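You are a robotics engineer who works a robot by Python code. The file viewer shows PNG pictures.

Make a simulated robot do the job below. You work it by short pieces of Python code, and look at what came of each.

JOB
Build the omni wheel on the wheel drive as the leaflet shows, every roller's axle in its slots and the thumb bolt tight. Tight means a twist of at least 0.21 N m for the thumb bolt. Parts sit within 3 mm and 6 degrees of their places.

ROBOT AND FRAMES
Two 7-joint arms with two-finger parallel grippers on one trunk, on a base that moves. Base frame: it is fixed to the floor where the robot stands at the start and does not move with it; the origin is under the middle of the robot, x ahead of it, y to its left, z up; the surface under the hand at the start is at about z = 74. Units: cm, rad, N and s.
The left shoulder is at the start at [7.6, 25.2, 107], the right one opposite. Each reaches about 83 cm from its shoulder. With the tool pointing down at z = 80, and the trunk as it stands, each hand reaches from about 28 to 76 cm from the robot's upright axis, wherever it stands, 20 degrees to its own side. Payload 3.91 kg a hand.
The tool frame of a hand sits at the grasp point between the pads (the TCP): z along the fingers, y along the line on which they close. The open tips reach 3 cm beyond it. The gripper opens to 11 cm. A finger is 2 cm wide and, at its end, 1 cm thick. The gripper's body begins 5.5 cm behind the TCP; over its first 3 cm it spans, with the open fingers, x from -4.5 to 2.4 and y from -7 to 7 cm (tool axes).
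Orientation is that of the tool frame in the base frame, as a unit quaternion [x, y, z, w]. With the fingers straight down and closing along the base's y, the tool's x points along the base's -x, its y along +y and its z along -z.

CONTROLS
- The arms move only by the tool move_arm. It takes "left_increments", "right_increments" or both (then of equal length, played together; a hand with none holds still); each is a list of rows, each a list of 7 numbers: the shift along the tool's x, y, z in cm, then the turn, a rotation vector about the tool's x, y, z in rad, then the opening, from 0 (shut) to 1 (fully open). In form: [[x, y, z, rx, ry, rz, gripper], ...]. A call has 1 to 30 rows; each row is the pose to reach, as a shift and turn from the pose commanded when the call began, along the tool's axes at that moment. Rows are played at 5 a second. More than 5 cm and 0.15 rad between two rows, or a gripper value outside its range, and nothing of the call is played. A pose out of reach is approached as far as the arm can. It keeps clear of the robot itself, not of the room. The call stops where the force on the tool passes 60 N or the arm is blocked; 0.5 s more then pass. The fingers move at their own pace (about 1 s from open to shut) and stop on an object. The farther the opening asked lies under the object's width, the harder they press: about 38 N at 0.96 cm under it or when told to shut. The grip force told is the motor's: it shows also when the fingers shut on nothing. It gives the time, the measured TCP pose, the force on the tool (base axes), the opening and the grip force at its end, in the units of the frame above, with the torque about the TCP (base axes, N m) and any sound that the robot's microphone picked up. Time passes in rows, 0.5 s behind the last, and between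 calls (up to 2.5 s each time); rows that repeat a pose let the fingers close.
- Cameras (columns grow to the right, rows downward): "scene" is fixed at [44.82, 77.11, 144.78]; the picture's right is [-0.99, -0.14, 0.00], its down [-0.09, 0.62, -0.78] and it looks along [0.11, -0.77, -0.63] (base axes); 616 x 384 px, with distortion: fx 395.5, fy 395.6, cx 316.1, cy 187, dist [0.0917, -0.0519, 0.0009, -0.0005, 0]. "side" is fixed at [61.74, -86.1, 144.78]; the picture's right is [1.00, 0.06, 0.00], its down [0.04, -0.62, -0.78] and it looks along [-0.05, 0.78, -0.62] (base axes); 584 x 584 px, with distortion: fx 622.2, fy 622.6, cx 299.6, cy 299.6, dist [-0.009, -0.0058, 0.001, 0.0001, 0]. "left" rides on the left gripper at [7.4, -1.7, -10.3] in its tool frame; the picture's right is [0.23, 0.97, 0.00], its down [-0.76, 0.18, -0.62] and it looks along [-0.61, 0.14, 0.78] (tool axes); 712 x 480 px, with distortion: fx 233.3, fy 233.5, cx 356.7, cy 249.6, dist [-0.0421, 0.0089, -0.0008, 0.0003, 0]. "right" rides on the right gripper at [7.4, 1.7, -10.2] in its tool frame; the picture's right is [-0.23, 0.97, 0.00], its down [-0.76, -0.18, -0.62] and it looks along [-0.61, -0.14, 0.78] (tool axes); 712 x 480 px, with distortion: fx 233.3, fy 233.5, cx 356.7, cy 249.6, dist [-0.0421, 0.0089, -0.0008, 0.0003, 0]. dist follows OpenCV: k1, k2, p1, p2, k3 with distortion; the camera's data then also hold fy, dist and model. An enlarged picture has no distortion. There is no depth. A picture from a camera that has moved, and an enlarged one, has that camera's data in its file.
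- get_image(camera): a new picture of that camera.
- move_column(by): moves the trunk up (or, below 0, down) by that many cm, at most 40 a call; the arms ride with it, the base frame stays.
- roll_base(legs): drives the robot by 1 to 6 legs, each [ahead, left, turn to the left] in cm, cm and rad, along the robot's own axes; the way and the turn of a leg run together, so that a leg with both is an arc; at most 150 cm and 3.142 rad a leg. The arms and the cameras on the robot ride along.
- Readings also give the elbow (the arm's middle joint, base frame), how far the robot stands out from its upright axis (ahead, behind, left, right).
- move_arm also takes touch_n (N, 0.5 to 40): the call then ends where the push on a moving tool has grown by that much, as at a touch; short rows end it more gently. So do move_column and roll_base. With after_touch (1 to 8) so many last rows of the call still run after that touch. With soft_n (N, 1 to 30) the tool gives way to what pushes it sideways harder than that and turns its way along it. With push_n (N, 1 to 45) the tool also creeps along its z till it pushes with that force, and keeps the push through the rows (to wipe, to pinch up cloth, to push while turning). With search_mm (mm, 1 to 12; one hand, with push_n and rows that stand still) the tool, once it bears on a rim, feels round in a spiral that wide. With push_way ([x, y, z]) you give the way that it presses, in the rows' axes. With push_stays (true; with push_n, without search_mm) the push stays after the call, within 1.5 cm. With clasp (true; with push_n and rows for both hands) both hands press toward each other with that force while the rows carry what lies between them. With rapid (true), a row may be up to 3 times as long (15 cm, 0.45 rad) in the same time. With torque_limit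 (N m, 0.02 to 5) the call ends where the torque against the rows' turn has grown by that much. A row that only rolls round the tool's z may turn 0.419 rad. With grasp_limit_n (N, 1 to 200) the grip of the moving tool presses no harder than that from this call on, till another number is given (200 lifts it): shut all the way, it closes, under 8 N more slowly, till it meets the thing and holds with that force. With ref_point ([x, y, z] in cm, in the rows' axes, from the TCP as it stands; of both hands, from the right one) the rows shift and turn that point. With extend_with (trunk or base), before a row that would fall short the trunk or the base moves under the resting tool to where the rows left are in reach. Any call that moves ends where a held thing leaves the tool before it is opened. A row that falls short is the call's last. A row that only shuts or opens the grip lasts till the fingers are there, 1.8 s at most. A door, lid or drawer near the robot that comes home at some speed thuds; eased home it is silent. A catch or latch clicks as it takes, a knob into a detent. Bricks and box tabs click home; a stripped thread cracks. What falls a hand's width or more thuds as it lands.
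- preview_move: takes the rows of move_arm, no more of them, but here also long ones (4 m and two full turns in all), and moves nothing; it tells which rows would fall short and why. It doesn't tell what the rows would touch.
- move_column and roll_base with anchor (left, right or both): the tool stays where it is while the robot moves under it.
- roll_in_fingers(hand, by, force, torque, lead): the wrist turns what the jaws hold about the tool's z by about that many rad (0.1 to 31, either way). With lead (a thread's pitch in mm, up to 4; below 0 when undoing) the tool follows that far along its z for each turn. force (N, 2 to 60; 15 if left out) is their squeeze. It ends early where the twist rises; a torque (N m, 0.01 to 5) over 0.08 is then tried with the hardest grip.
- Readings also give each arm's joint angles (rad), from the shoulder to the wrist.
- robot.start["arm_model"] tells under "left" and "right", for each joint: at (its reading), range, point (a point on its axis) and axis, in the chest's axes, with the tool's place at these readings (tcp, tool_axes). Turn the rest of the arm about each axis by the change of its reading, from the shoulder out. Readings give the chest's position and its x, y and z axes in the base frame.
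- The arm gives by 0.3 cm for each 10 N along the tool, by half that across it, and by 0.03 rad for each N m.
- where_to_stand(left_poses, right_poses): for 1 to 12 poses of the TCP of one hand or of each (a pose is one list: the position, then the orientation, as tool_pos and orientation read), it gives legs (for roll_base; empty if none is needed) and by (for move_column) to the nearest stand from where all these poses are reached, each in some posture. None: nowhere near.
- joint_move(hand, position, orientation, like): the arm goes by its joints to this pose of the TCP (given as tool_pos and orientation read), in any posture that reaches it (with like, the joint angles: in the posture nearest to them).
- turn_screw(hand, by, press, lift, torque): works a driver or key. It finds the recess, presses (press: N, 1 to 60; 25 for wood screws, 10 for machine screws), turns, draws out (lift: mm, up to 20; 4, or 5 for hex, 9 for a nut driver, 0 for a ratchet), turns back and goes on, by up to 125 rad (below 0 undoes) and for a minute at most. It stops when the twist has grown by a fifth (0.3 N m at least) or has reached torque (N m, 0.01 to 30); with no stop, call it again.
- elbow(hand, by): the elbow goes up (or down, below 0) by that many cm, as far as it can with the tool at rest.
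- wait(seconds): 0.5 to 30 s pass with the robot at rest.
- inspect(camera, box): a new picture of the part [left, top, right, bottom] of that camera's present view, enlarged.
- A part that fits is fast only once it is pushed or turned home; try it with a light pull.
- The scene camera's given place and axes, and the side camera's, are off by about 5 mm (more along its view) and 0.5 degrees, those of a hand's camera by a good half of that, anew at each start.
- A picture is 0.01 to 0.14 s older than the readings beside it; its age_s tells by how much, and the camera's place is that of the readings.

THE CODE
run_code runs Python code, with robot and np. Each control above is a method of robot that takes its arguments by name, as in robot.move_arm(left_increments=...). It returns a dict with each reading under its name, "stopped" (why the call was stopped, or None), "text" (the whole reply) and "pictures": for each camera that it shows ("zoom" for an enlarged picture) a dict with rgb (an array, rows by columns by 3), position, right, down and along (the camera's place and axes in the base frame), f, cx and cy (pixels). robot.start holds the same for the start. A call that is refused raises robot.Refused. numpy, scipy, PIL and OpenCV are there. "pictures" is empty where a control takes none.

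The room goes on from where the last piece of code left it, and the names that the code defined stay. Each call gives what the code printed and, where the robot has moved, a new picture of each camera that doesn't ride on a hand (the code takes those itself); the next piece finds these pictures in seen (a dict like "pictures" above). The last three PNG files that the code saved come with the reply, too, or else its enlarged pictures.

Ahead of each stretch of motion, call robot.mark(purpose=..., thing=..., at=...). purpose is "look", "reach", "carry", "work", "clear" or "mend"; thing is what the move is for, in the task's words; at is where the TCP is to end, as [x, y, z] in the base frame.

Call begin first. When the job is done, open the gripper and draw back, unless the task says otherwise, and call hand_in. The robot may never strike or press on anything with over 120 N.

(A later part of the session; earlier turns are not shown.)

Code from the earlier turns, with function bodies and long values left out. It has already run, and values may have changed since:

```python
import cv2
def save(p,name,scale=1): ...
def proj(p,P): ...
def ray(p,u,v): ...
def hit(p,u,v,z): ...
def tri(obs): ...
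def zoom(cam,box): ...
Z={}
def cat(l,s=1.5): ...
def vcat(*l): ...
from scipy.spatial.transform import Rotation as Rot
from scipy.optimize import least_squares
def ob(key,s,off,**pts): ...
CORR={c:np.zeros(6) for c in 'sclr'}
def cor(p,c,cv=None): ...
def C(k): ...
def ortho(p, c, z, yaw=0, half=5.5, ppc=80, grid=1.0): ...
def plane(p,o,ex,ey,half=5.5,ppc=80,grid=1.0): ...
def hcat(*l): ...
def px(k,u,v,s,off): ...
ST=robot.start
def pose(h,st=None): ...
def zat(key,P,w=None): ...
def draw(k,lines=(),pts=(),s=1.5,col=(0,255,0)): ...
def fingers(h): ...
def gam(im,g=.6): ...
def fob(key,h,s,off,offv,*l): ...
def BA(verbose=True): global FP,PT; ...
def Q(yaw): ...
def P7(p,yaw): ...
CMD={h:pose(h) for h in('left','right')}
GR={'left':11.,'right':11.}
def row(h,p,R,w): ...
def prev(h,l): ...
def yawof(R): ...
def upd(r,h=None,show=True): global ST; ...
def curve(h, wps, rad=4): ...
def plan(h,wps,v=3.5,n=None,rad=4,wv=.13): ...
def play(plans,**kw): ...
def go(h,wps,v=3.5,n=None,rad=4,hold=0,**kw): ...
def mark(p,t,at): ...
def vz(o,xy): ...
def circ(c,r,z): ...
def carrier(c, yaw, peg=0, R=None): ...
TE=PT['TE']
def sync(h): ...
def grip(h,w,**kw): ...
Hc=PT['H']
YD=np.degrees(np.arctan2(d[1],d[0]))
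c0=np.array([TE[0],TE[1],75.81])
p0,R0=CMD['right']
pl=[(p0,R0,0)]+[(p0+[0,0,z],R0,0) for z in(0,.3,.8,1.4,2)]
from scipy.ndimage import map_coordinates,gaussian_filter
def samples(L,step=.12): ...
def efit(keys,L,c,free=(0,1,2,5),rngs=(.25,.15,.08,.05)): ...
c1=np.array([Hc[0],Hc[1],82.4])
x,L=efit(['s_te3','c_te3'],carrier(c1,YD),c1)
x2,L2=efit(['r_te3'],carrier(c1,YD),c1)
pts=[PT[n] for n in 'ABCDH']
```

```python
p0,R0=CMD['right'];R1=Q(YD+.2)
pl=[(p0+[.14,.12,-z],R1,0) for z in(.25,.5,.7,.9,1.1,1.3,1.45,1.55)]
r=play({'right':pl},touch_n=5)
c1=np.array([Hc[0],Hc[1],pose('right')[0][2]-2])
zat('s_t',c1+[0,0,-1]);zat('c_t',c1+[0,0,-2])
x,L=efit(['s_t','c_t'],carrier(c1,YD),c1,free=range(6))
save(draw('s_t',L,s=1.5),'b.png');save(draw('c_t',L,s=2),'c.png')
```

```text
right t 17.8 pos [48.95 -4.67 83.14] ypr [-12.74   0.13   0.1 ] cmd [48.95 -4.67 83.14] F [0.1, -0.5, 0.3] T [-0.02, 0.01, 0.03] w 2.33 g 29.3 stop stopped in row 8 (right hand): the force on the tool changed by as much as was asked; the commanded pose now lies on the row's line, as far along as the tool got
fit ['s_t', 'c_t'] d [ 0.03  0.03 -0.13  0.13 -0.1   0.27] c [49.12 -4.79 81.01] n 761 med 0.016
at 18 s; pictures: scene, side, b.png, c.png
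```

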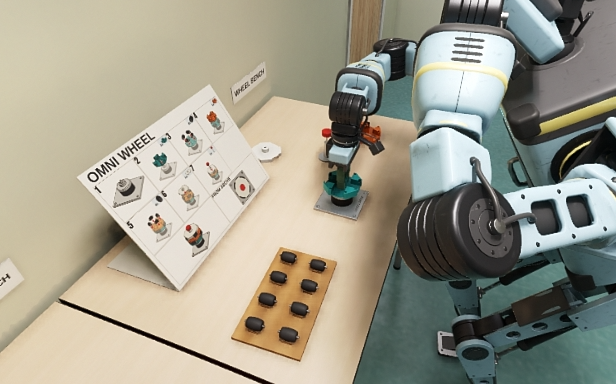

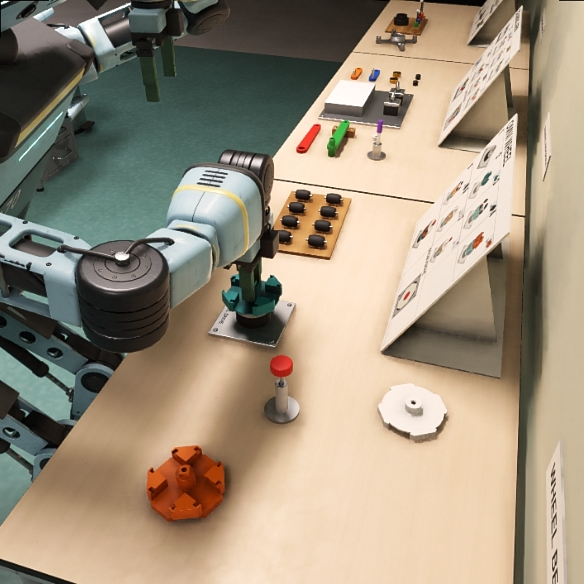

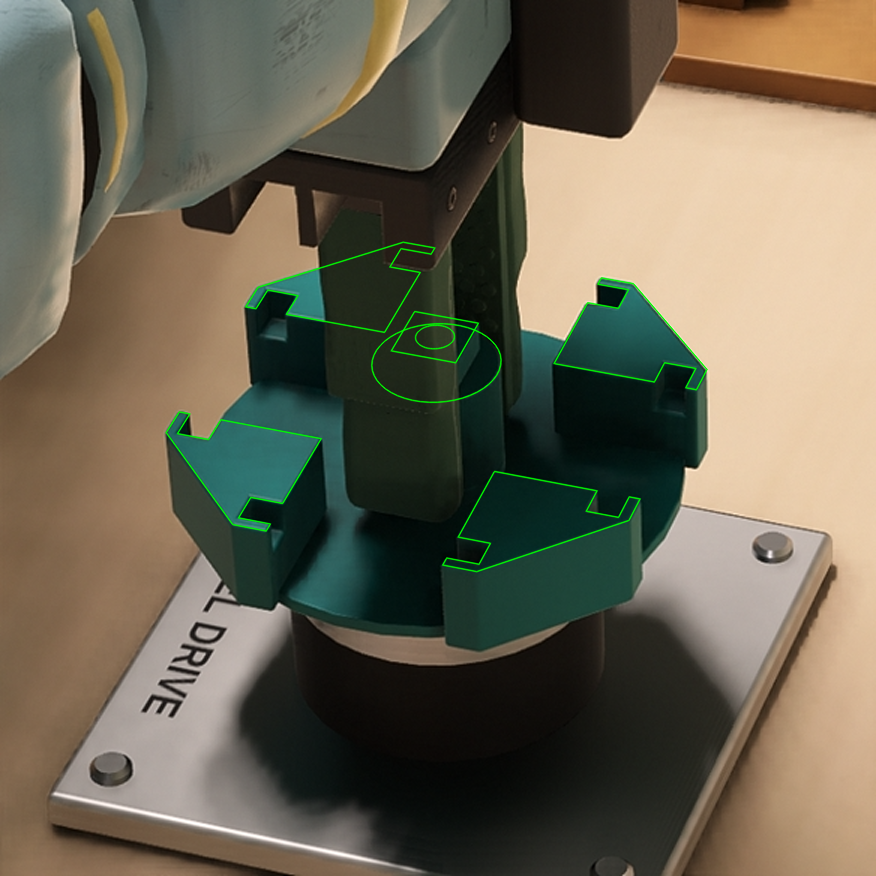

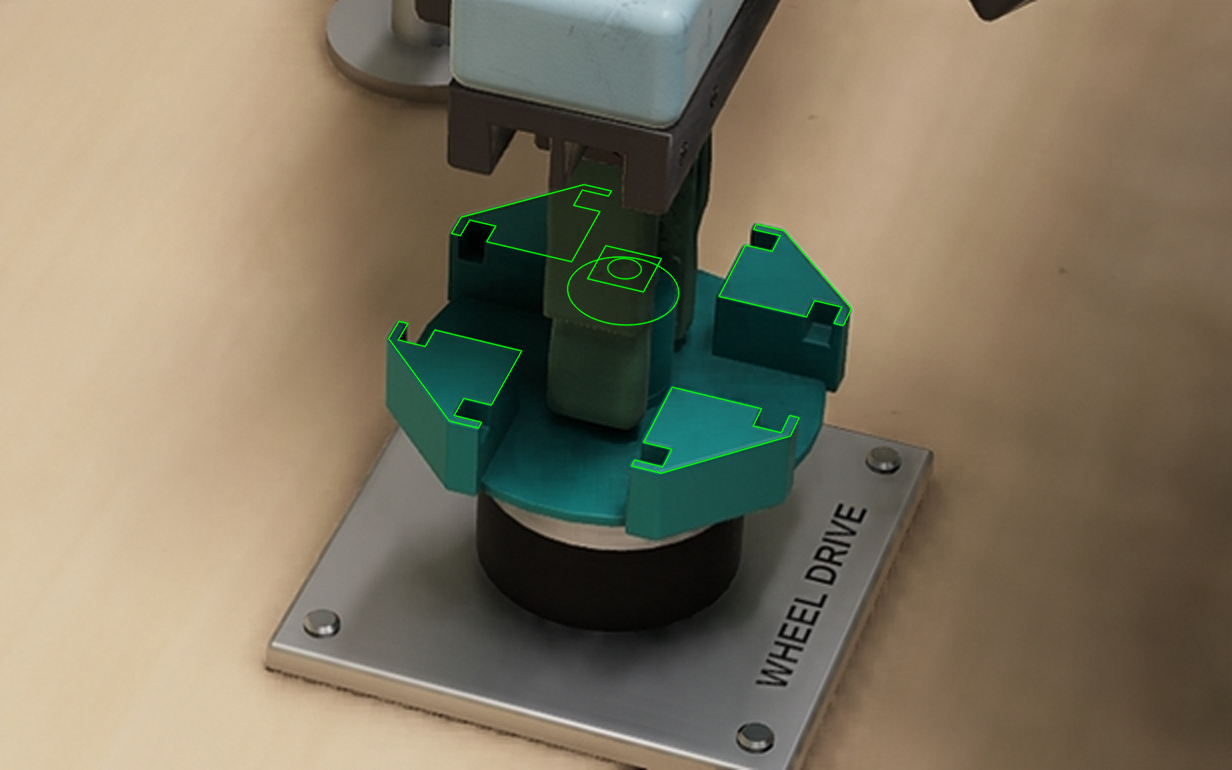

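```python
def onplane(o,P,n):
    p,u,v=o;d=ray(p,u,v);return p['position']+d*((P-p['position'])@n)/(d@n)
p_,R_=pose('right',robot.start)
for u,v in[(440,141),(400,148),(350,163),(300,220),(245,325),(222,350),(150,378),(100,440),(50,530)]:
    print(R_.inv().apply(onplane(px('r_f1',u,v,1.25,0),p_+R_.apply([1,0,0]),R_.apply([1,0,0]))-p_))
RP=dict(R=1.2,Re=.96,hl=1.52,ar=.2,al=2.15)
def roller(p,c,yaw,tilt=0):
    # yaw: axle direction; contour lines as seen from camera p
    a=np.radians(yaw);t=np.radians(tilt);ax=np.array([np.cos(a)*np.cos(t),np.sin(a)*np.cos(t),np.sin(t)])
    d=p['position']-c;da=d@ax;e1=d-da*ax;D=np.linalg.norm(e1);e1/=D;e2=np.cross(ax,e1)
    R,Re,hl,ar,al=[RP[k] for k in('R','Re','hl','ar','al')]
    L=[]
    def cont(s,r,dr):
        cs=np.clip((r+dr*(da-s))/D,-1,1);sn=np.sqrt(1-cs**2)
        for g in(-1,1): L.append(c+s[:,None]*ax+(r*cs)[:,None]*e1+g*(r*sn)[:,None]*e2)
    s=np.linspace(-hl,hl,25);cont(s,R-(R-Re)*(s/hl)**2,-2*(R-Re)*s/hl**2)
    for g in(-1,1):
        s=g*np.linspace(hl+.1,al,6);cont(s,ar+0*s,0*s)
        for s0,r0,n in((g*hl,Re,20),(g*al,ar,8)):
            vis=(da-s0)*g>0;th=np.linspace(-np.pi/2,np.pi/2,n)+(np.pi if vis else 0)
            L.append(c+s0*ax+r0*np.cos(th)[:,None]*e1+r0*np.sin(th)[:,None]*e2)
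    return L
def rfit(keys,c,yaw,free=(0,1,2,3),rngs=(.3,.15,.08,.05),tilt=0,quiet=False):
    x=np.r_[c,yaw,tilt].astype(float);free=list(free)
    ims={k:gaussian_filter(np.sqrt(Z[k]['rgb'].astype(float)+4),(.8,.8,0)) for k in keys}
    def pts(p,x):
        L=roller(p,x[:3],x[3],x[4]);U=[proj(p,l) for l in L]
        return np.concatenate([(u[1:]+u[:-1])/2 for u in U]),np.concatenate([u[1:]-u[:-1] for u in U])
    for rg in rngs:
        D=[]
        for k in keys:
            p=C(k);uv,t=pts(p,x);t/=np.linalg.norm(t,axis=1)[:,None]+1e-9;nn=np.c_[-t[:,1],t[:,0]]
            ppc=p['f']/((x[:3]-p['position'])@p['along']);o=np.arange(-rg*ppc-1,rg*ppc+1.01,.25)
            S=uv[:,None]+nn[:,None]*o[None,:,None]
            V=np.stack([map_coordinates(ims[k][...,ch],[S[...,1],S[...,0]],order=1,mode='nearest') for ch in range(3)],-1)
            G=gaussian_filter(np.linalg.norm(np.gradient(V,axis=1),axis=2)*4,(0,2));j=G.argmax(1);g=G.max(1)
            ok=(g>.25)&(j>1)&(j<len(o)-2)
            D.append((p,ok,S[np.arange(len(j)),j][ok],nn[ok],ppc))
        def res(y):
            xx=x.copy();xx[free]=y
            return np.concatenate([((pts(p,xx)[0][ok]-S)*nn).sum(1)/ppc for p,ok,S,nn,ppc in D])
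        s=least_squares(res,x[free],loss='cauchy',f_scale=rg/4);x[free]=s.x
    if not quiet: print('rfit',keys,np.round(x,2),'n',len(s.fun),'med',round(float(np.median(abs(s.fun))),3))
    return x
ta=tri([px('s_ro',1007,537,1.5,876),px('c_r1',742,221,1.5,0)])[0];tb=tri([px('s_ro',1190,562,1.5,876),px('c_r1',578,180,1.5,0)])[0]
YT=-10.5;ex=np.array([np.cos(np.radians(YT)),np.sin(np.radians(YT)),0]);ey=np.array([-ex[1],ex[0],0])
RO={}
for i in range(4):
    for j in range(2):
        RO[i,j]=rfit(['s_ro','c_r1' if i<2 else 'c_r2'],(ta+tb)/2+7*j*ex+5.8*i*ey,YT)
def rl(k,xs): return sum([roller(C(k),x[:3],x[3],x[4]) for x in xs],[])
save(draw('s_ro',rl('s_ro',RO.values()),s=2),'a.png');save(draw('c_r1',rl('c_r1',RO.values()),s=2.5),'b.png');save(draw('l_ro',rl('l_ro',RO.values()),s=2),'c.png')
```

```text
[ 1.   -5.56  2.9 ]
[ 1.   -5.94  2.93]
[ 1.   -6.38  2.85]
[ 1.   -6.52  2.  ]
[ 1.   -6.39  0.51]
[ 1.   -6.46  0.22]
[ 1.   -6.96  0.03]
[ 1.   -7.03 -0.65]
[ 1.   -6.93 -1.6 ]
rfit ['s_ro', 'c_r1'] [ 52.24  19.46  75.79 -10.81   0.  ] n 184 med 0.013
rfit ['s_ro', 'c_r1'] [ 59.13  18.18  75.79 -10.96   0.  ] n 177 med 0.015
rfit ['s_ro', 'c_r1'] [ 53.29  25.17  75.78 -11.37   0.  ] n 181 med 0.016
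rfit ['s_ro', 'c_r1'] [ 60.18  23.89  75.78 -11.09   0.  ] n 179 med 0.016
rfit ['s_ro', 'c_r2'] [ 54.36  30.87  75.78 -11.09   0.  ] n 184 med 0.014
rfit ['s_ro', 'c_r2'] [ 61.26  29.59  75.77 -11.09   0.  ] n 181 med 0.012
rfit ['s_ro', 'c_r2'] [ 55.42  36.58  75.76 -11.37   0.  ] n 183 med 0.015
rfit ['s_ro', 'c_r2'] [ 62.32  35.3   75.76 -11.68   0.  ] n 177 med 0.015
at 18 s; pictures: a.png, b.png, c.png
```

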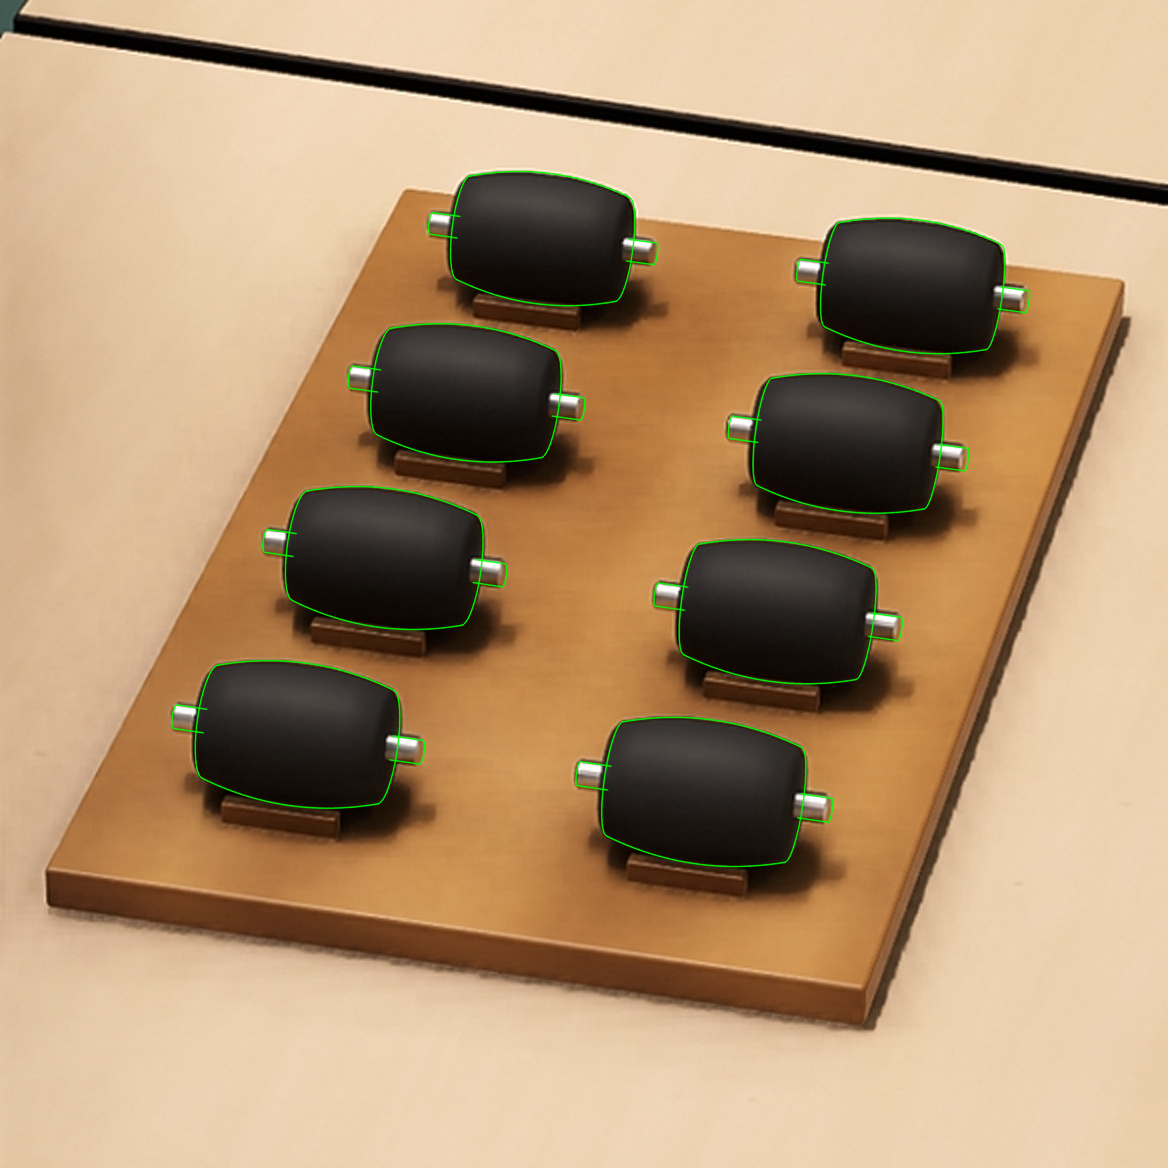

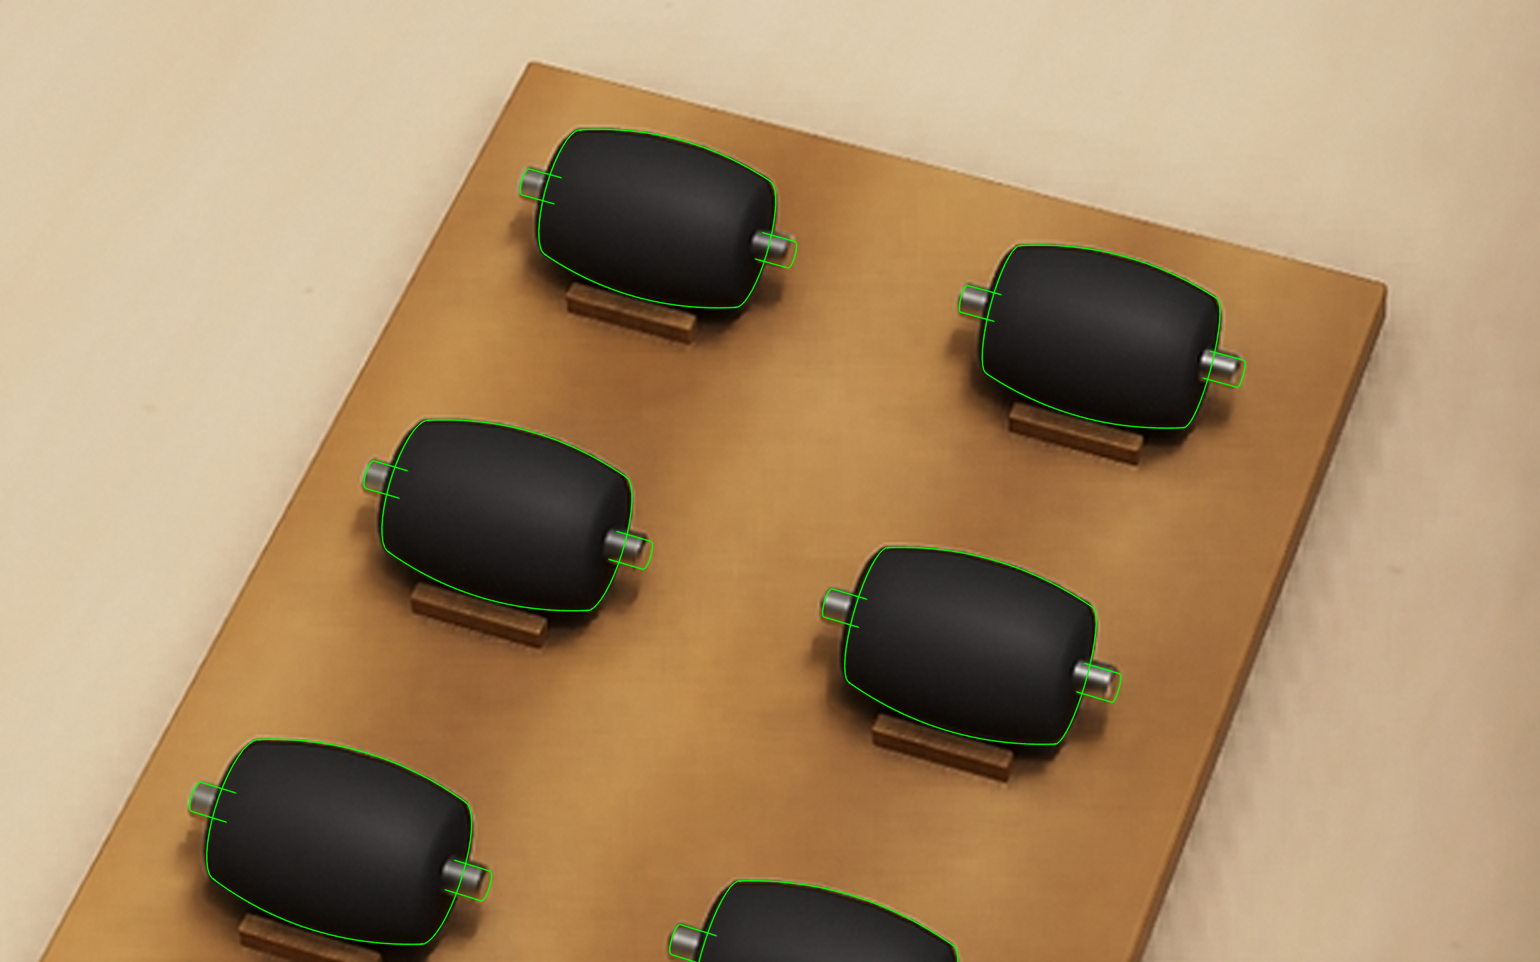

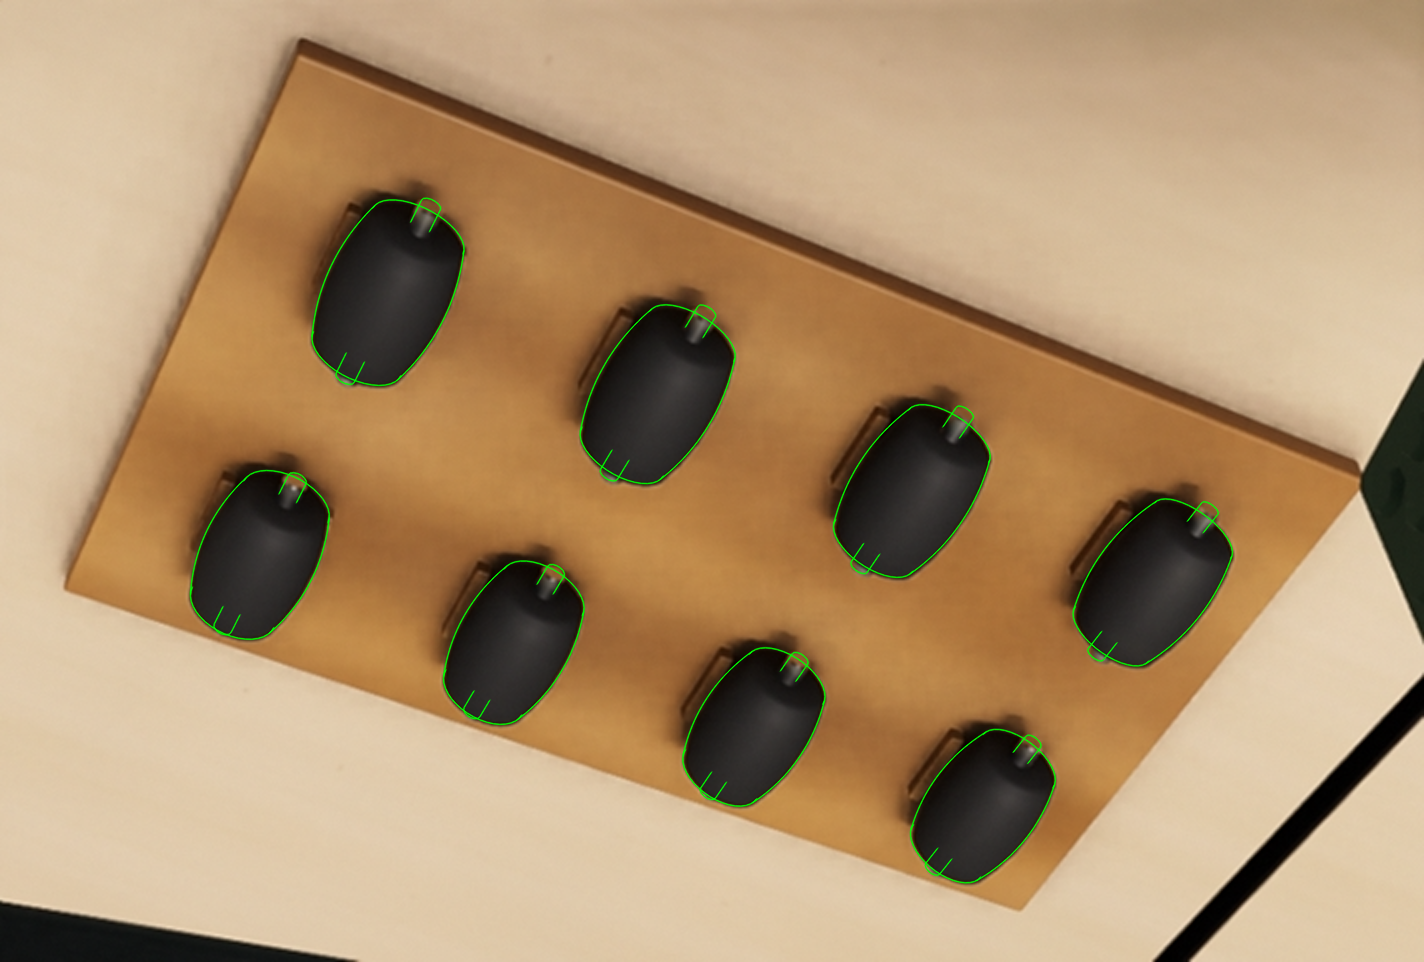

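```python
RP.update(hl=1.56,ar=.22,Re=.95)
def both(wl,wr,v=3.5,radl=4,radr=4,prel=[],prer=[],**kw):
    nl=len(plan('left',wl,v,None,radl))+len(prel);nr=len(plan('right',wr,v,None,radr))+len(prer);n=max(nl,nr)
    return play({'left':prel+plan('left',wl,v,n-len(prel),radl),'right':prer+plan('right',wr,v,n-len(prer),radr)},**kw)
OR=PT['OR'];GZ=2.45
g=RO[0,0][:3]+[0,0,GZ]
p0,R0=CMD['right']
mark('clear','teal roller carrier',p0)
grip('right',4.2)
mark('reach','roller',g)
r=both([(g+[0,0,8],YT,4),(g,YT,4)],[(p0+[0,0,6.5],R0,4.2),([OR[0],OR[1],88],-34.9,4.2)],radl=5,radr=3)
def lookroller(c,yaw,free=(0,1,2,3),extra=[],show=True):
    zat('l_t',c,200);zat('s_t',c);zat('c_t',c)
    xf=rfit(['s_t','c_t'],c,yaw,free);xl=rfit(['l_t'],c,yaw,free)
    p,R=pose('left');print('in tool',R.inv().apply(xl[:3]-p))
    if show:
        save(gam(draw('l_t',rl('l_t',[xl])+extra,s=1.75),.7),'a.png')
        save(gam(hcat(draw('s_t',rl('s_t',[xf])+extra,s=1.5),cv2.resize(draw('c_t',rl('c_t',[xf])+extra,s=2.275)[:,260:1140],(880,876))),.7),'b.png')
    return xf,xl
xf,xl=lookroller(RO[0,0][:3],YT,extra=fingers('left'))
```

```text
right t 18.4 pos [48.95 -4.67 83.14] ypr [-12.74   0.13   0.1 ] cmd [48.95 -4.67 83.14] F [-1.2, -0.8, -0.2] T [0.02, -0.03, -0.01] w 4.21 g 0.1 stop None
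left t 21.6 pos [51.99 19.36 78.13] ypr [-10.44  -0.09   0.24] cmd [52.24 19.46 78.24] F [-0.3, 0.9, 0.3] T [0.0, -0.02, 0.04] w 3.92 g 0.1 stop None
right t 21.6 pos [ 44.46 -39.34  87.95] ypr [-35.17  -0.11   0.03] cmd [ 44.41 -39.15  88.  ] F [-0.6, 0.0, 0.1] T [-0.01, 0.01, -0.02] w 4.21 g 0.1 stop None
rfit ['s_t', 'c_t'] [52.25 19.59 75.74 -9.43  0.  ] n 77 med 0.02
rfit ['l_t'] [ 52.3   19.49  75.95 -10.32   0.  ] n 101 med 0.009
in tool [-0.28  0.18  2.19]
at 22 s; pictures: scene, side, a.png, b.png
```

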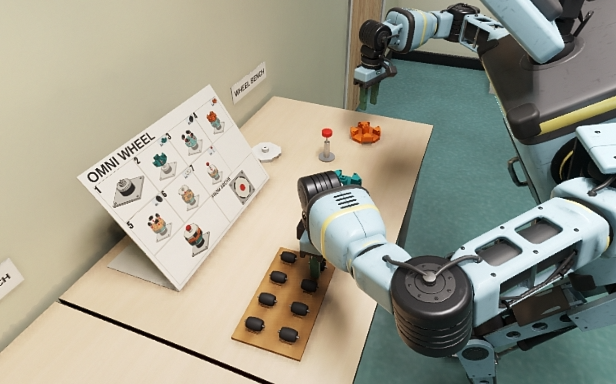

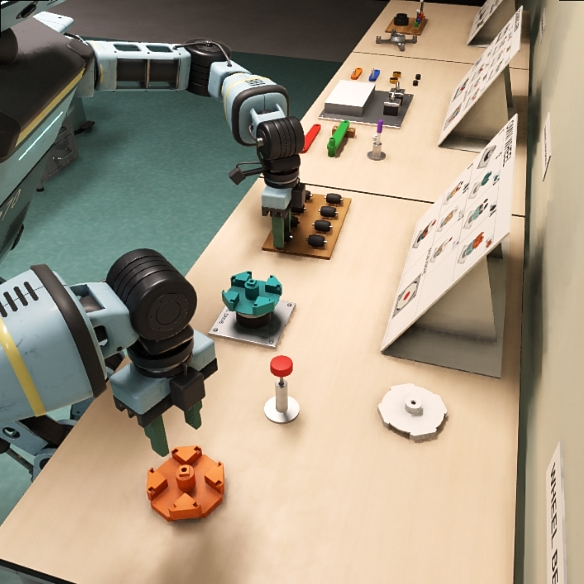

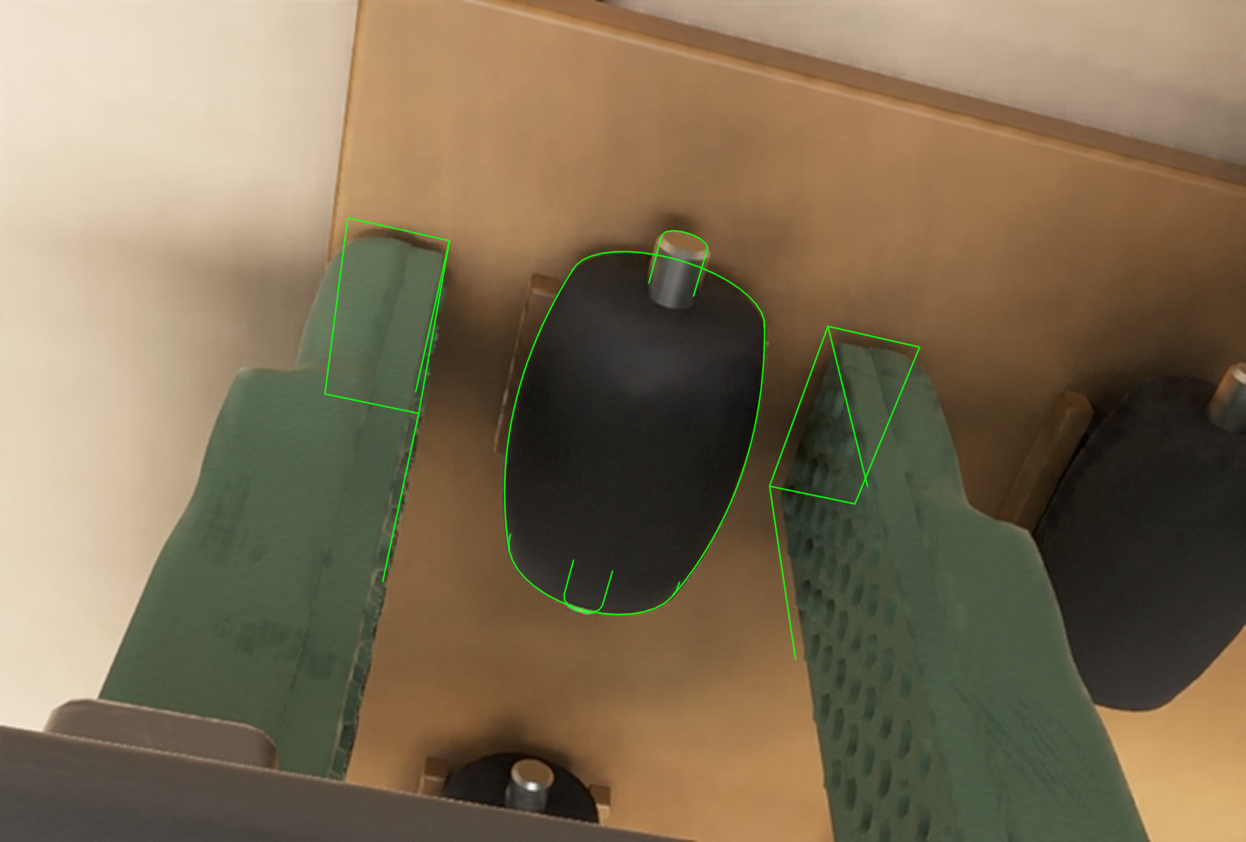

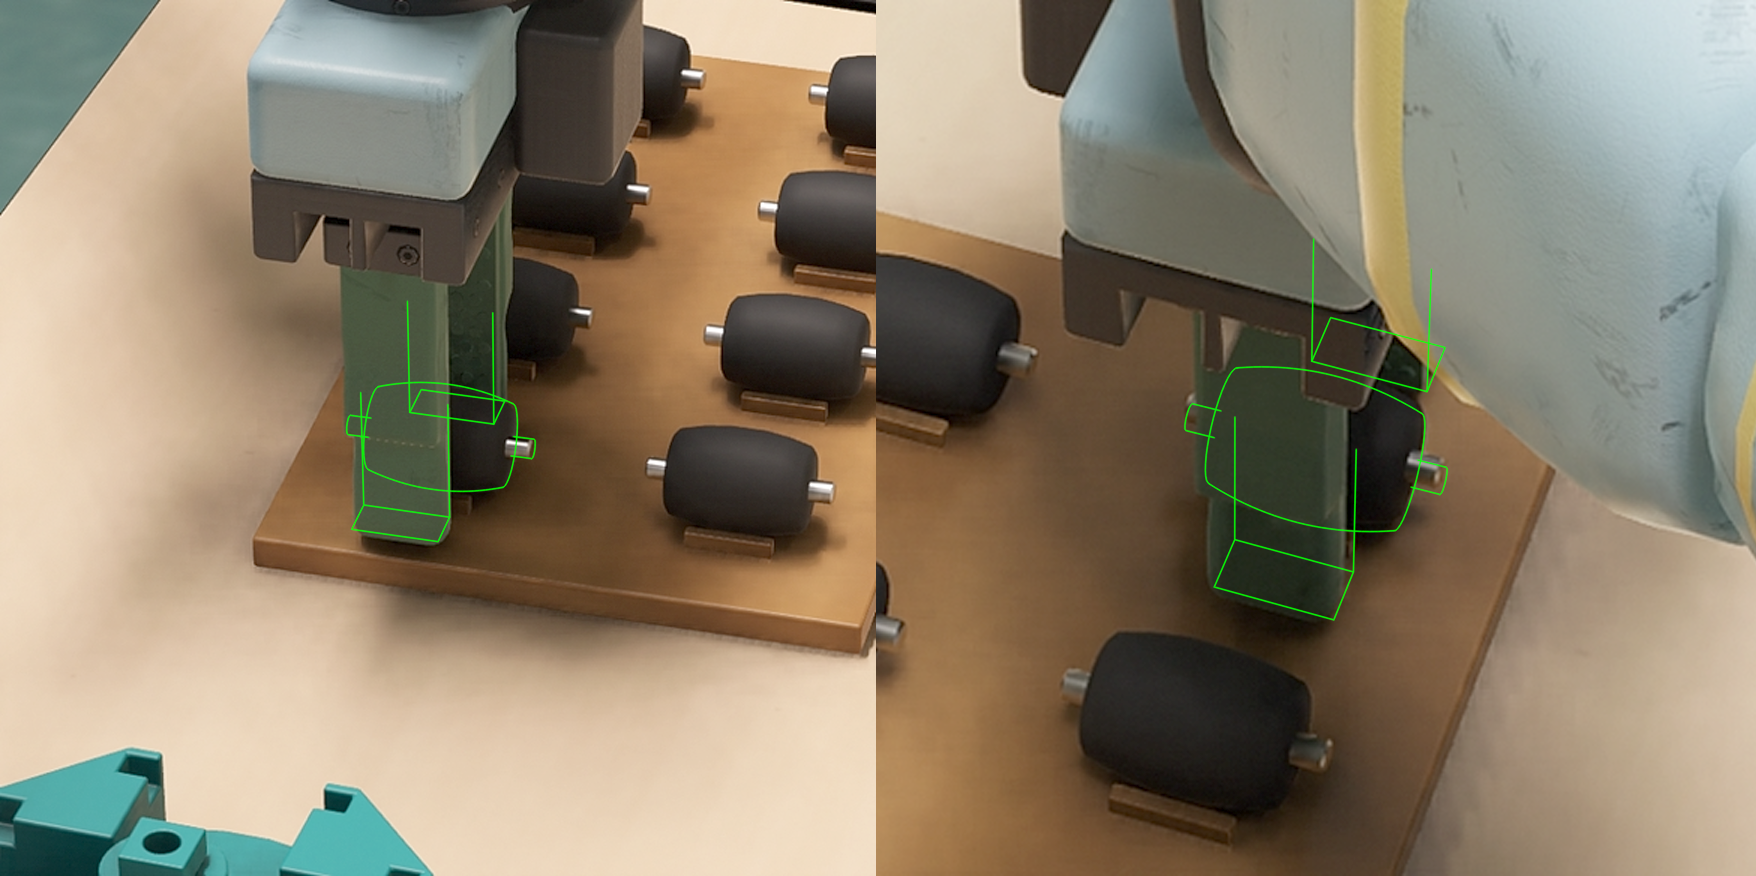

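```python
cT=np.array([Hc[0],Hc[1],81.0]);zat('s_t',cT+[0,0,-1]);x,L=efit(['s_t'],carrier(cT,YD),cT,free=(0,1,5))
def uvec(a): return np.array([np.cos(np.radians(a)),np.sin(np.radians(a)),0])
def take_and_carry(dtool,cC,bay,yaw,zc):
    p0,R0=CMD['left'];p1=p0+R0.apply(dtool)
    play({'left':[(p1,R0,3.4),(p1,R0,0)]},grasp_limit_n=20)
    assert 2.0<ST['left_gripper_width']<2.5
    seat=cC+4*uvec(bay)+[0,0,-.53+GZ]
    mark('carry','roller',seat)
    hv=seat+[0,0,1.3]+OFF
    return go('left',[([p1[0],p1[1],zc-2],R0,0),([hv[0],hv[1]+9,zc],YT+.75*(yaw-YT),0),([hv[0],hv[1],zc],yaw,0),(hv,yaw,0)],rad=4),seat
def lookplace(cC,yC,peg,bay,yaw,dz=1.3):
    c=cC+4*uvec(bay)+[0,0,-.53+dz]
    zat('l_t',c,330);zat('s_t',c);zat('c_t',c)
    p,R=pose('left')
    xl=rfit(['l_t'],p+R.apply(INH),yaw,(0,1,2,3,4));print('in tool',R.inv().apply(xl[:3]-p))
    xc,L=efit(['l_t'],carrier(cC,yC,peg),cC)
    e=xl[:3]-(cC+xc[:3]+4*uvec(bay+xc[5]));ey=xl[3]-yaw-xc[5]
    print('hand: roller - slot(top)',e,'yaw',ey,'tilt',xl[4])
    xf=rfit(['s_t','c_t'],cC+4*uvec(bay)+e,yaw,rngs=(.15,.08,.05));print('fixed: ',xf[:3]-cC-4*uvec(bay))
    save(gam(draw('l_t',rl('l_t',[xl])+L,s=2),.7),'a.png')
    xx=np.r_[cC+4*uvec(bay)+e,yaw+ey,0];ex_=carrier(cC,yC,peg)
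    save(gam(hcat(draw('s_t',rl('s_t',[xx])+ex_,s=1.5),cv2.resize(draw('c_t',rl('c_t',[xx])+ex_,s=2.275)[:,260:1140],(880,876))),.7),'b.png')
    return e,ey
OFF=np.array([.15,.1,.1]);INH=np.array([-.12,.05,2.3])
r,seat=take_and_carry([-.15,.13,-.1],cT,YD-90,YD,88.5)
e,ey=lookplace(cT,YD,0,YD-90,YD)
```

```text
fit ['s_t'] d [0.02 0.03 0.   0.   0.   0.31] c [49.1 -4.8 81. ] n 532 med 0.011
left t 22.5 pos [52.44 19.61 78.2 ] ypr [-10.44  -0.09   0.24] cmd [52.41 19.56 78.34] F [-0.6, 0.7, 0.4] T [0.0, 0.03, 0.01] w 2.29 g 14.4 stop None
left t 25.7 pos [48.22 -8.54 84.14] ypr [-13.21   0.23  -0.03] cmd [48.32 -8.62 84.32] F [0.0, 0.2, -0.1] T [0.02, -0.02, 0.0] w 2.28 g 18.9 stop None
rfit ['l_t'] [ 48.2   -8.59  81.68 -12.03  -0.58] n 75 med 0.011
in tool [-0.01 -0.05  2.46]
fit ['l_t'] d [-0.08  0.11  0.08  0.    0.    0.39] c [49.01 -4.71 81.08] n 466 med 0.013
hand: roller - slot(top) [0.08 0.02 0.6 ] yaw 0.7733291339639916 tilt -0.5795015162032828
rfit ['s_t', 'c_t'] [ 48.23  -8.68  81.76 -13.32   0.  ] n 99 med 0.011
fixed:  [0.05 0.04 0.76]
at 26 s; pictures: scene, side, a.png, b.png
```

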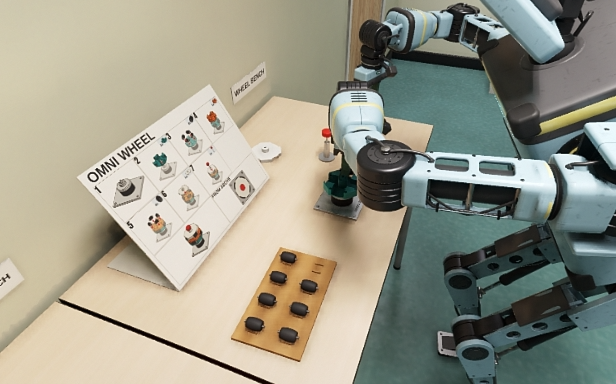

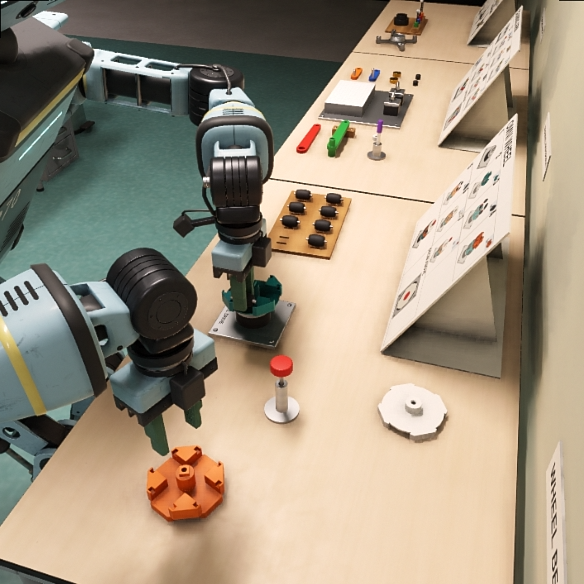

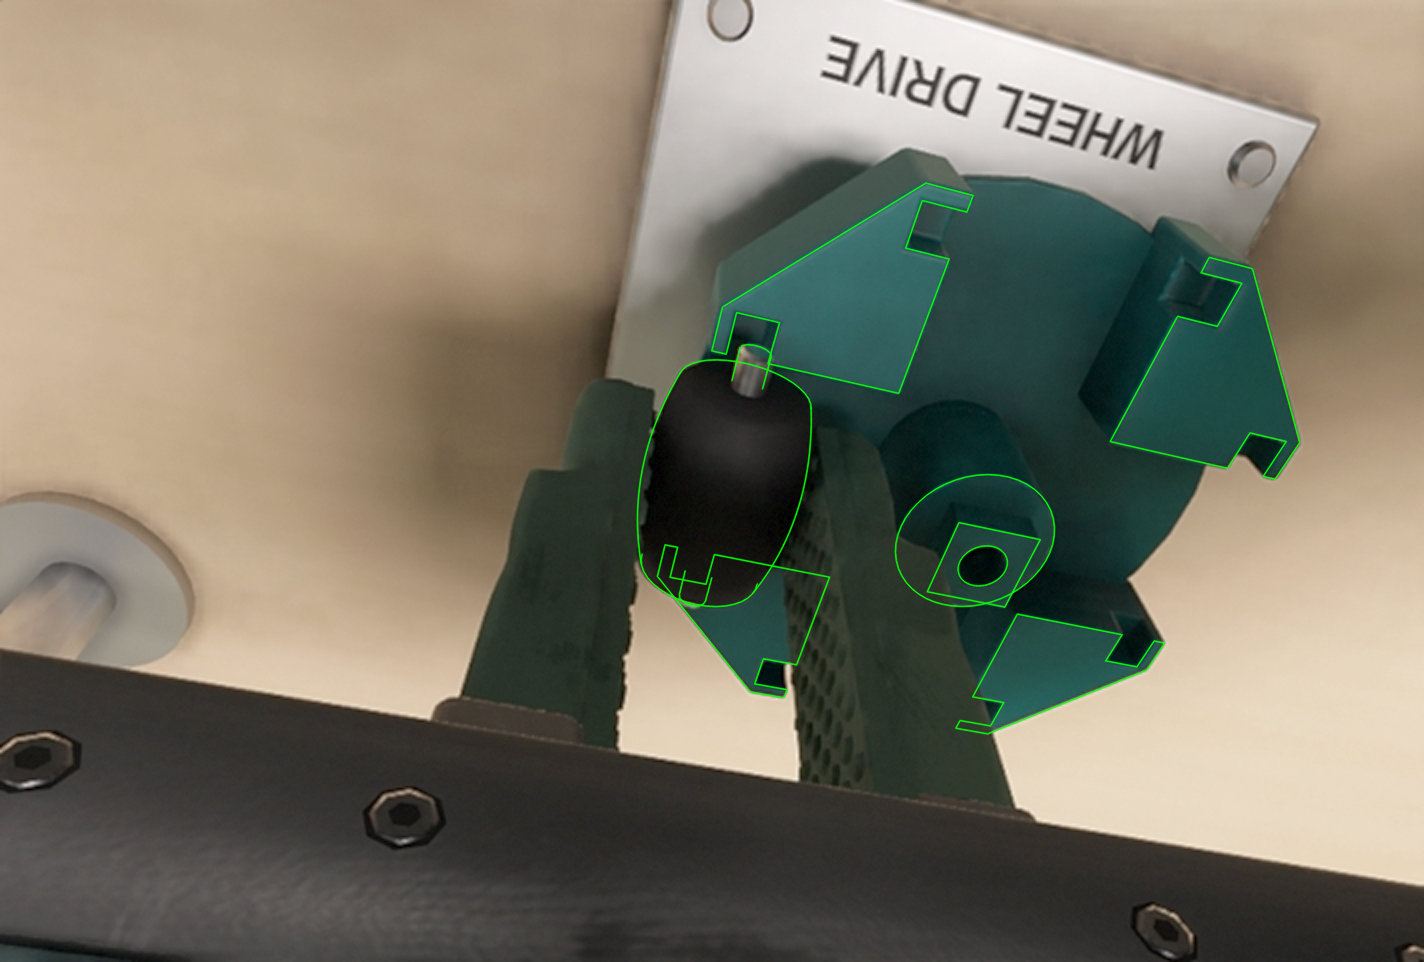

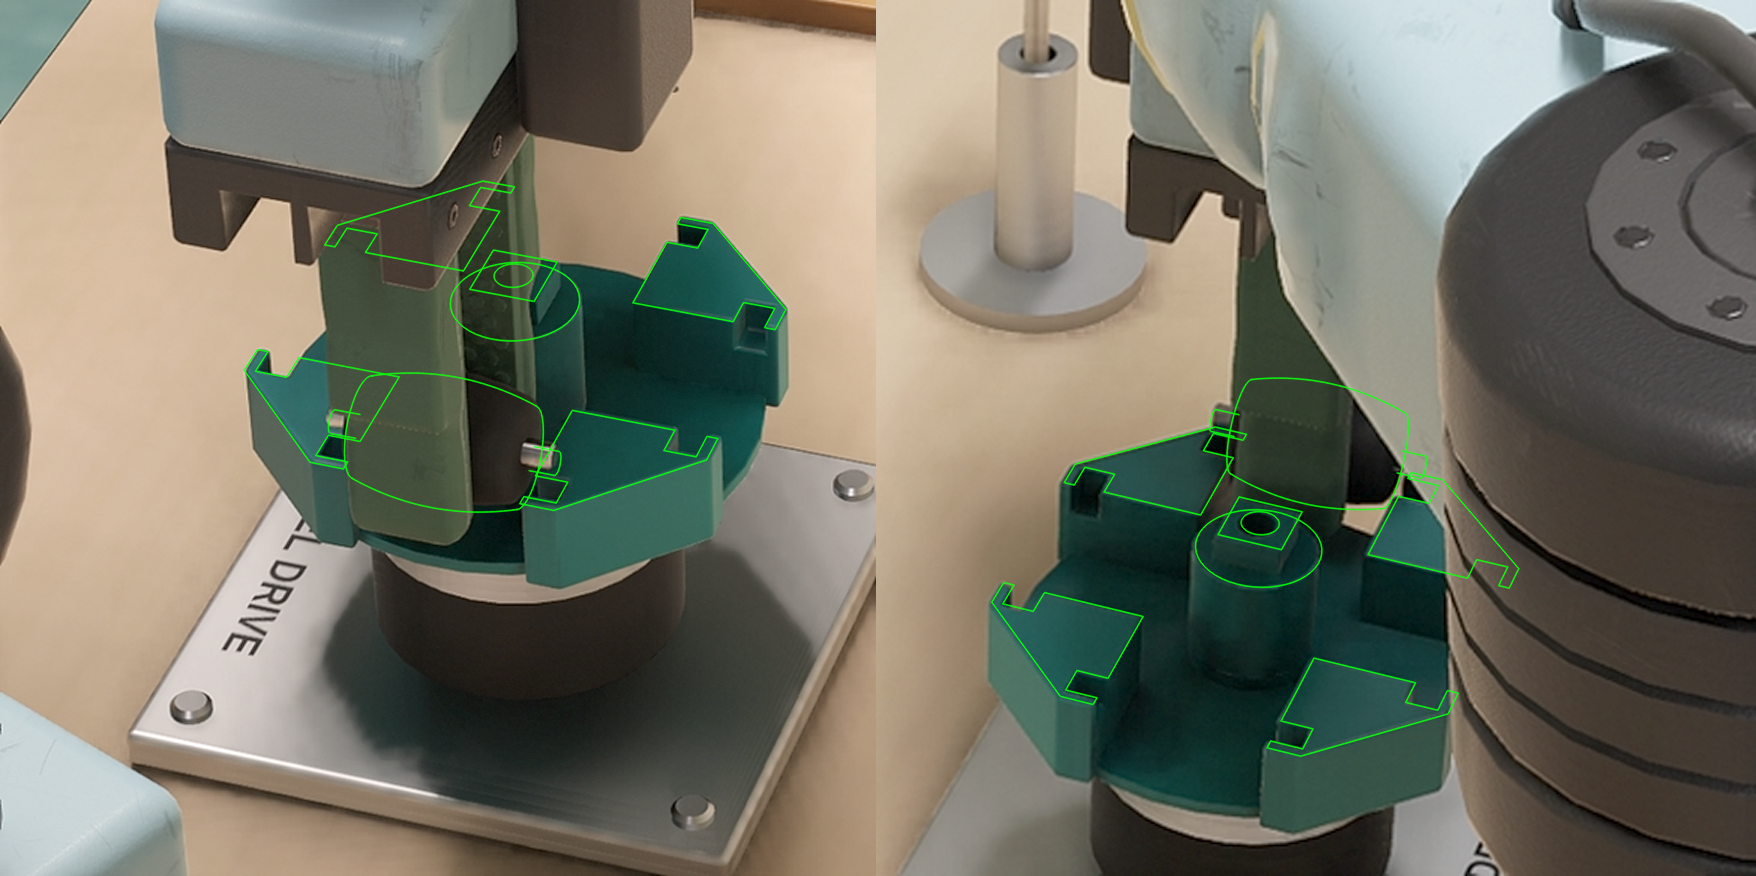

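```python
cT=np.array([49.11,-4.80,81.0]);yT=YD+.3
RP.update(hl=1.545)
CORR['x']=np.zeros(6)
def reg(key,cC,yC,peg,new='x_t',L=None):
    xc,_=efit([key],carrier(cC,yC,peg) if L is None else L,cC);Ri=Rot.from_rotvec(np.radians(xc[3:])).inv();q=C(key)
    q['position']=Ri.apply(q['position']-cC-xc[:3])+cC
    for k in('right','down','along'): q[k]=Ri.apply(q[k])
    Z[new]=q
def lookplace(cC,yC,peg,bay,yaw,show=True):
    p,R=pose('left');c=p+R.apply(INH);s0=cC+4*uvec(bay)
    zat('l_t',c,330);zat('s_t',c);zat('c_t',c);reg('l_t',cC,yC,peg)
    xl=rfit(['x_t'],c,yaw,(0,1,2,3),quiet=True)
    xa=rfit(['x_t','s_t','c_t'],xl[:3],xl[3],(0,1,2,3,4),rngs=(.15,.08,.05))
    e=xa[:3]-s0;print('hand only',xl[:3]-s0,round(xl[3]-yaw,2),' all',e,'yaw',round(xa[3]-yaw,2),'tilt',round(xa[4],2))
    if show:
        ex_=carrier(cC,yC,peg)
        save(gam(draw('x_t',rl('x_t',[xa])+ex_,s=2),.7),'a.png')
        save(gam(hcat(draw('s_t',rl('s_t',[xa]),s=1.5),cv2.resize(draw('c_t',rl('c_t',[xa]),s=2.275)[:,260:1140],(880,876))),.7),'b.png')
    return e,xa[3]-yaw
def lower(e,ey=0):
    p0,R0=CMD['left'];R1=Rot.from_euler('z',-ey,degrees=True)*R0;D=e[2]+.53
    zs=[.25*D,.45*D,.65*D,.85*D,D]
    return play({'left':[(p0+[-e[0],-e[1],-z],R1,0) for z in zs]},touch_n=3)
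INH=np.array([0,-.03,2.4])
e,ey=lookplace(cT,yT,0,yT-90,yT,False)
r=lower(e)
e,ey=lookplace(cT,yT,0,yT-90,yT)
```

```text
fit ['l_t'] d [-0.1   0.09  0.08  0.    0.    0.08] c [49.01 -4.71 81.08] n 464 med 0.013
rfit ['x_t', 's_t', 'c_t'] [ 48.22  -8.67  81.75 -12.97  -0.48] n 171 med 0.015
hand only [0.04 0.03 0.68] -0.22  all [0.01 0.03 0.75] yaw -0.08 tilt -0.48
left t 27.0 pos [48.22 -8.63 82.95] ypr [-13.21   0.23  -0.03] cmd [48.32 -8.65 83.04] F [-0.5, 0.1, 0.3] T [0.05, -0.03, -0.04] w 2.28 g 18.4 stop None
fit ['l_t'] d [-0.04 -0.06  0.31  0.    0.   -0.84] c [49.07 -4.86 81.31] n 404 med 0.02
rfit ['x_t', 's_t', 'c_t'] [ 48.42  -8.64  80.21 -10.06   1.05] n 132 med 0.021
hand only [ 0.18  0.05 -0.76] 2.76  all [ 0.2   0.05 -0.79] yaw 2.83 tilt 1.05
at 27 s; pictures: scene, side, a.png, b.png
```

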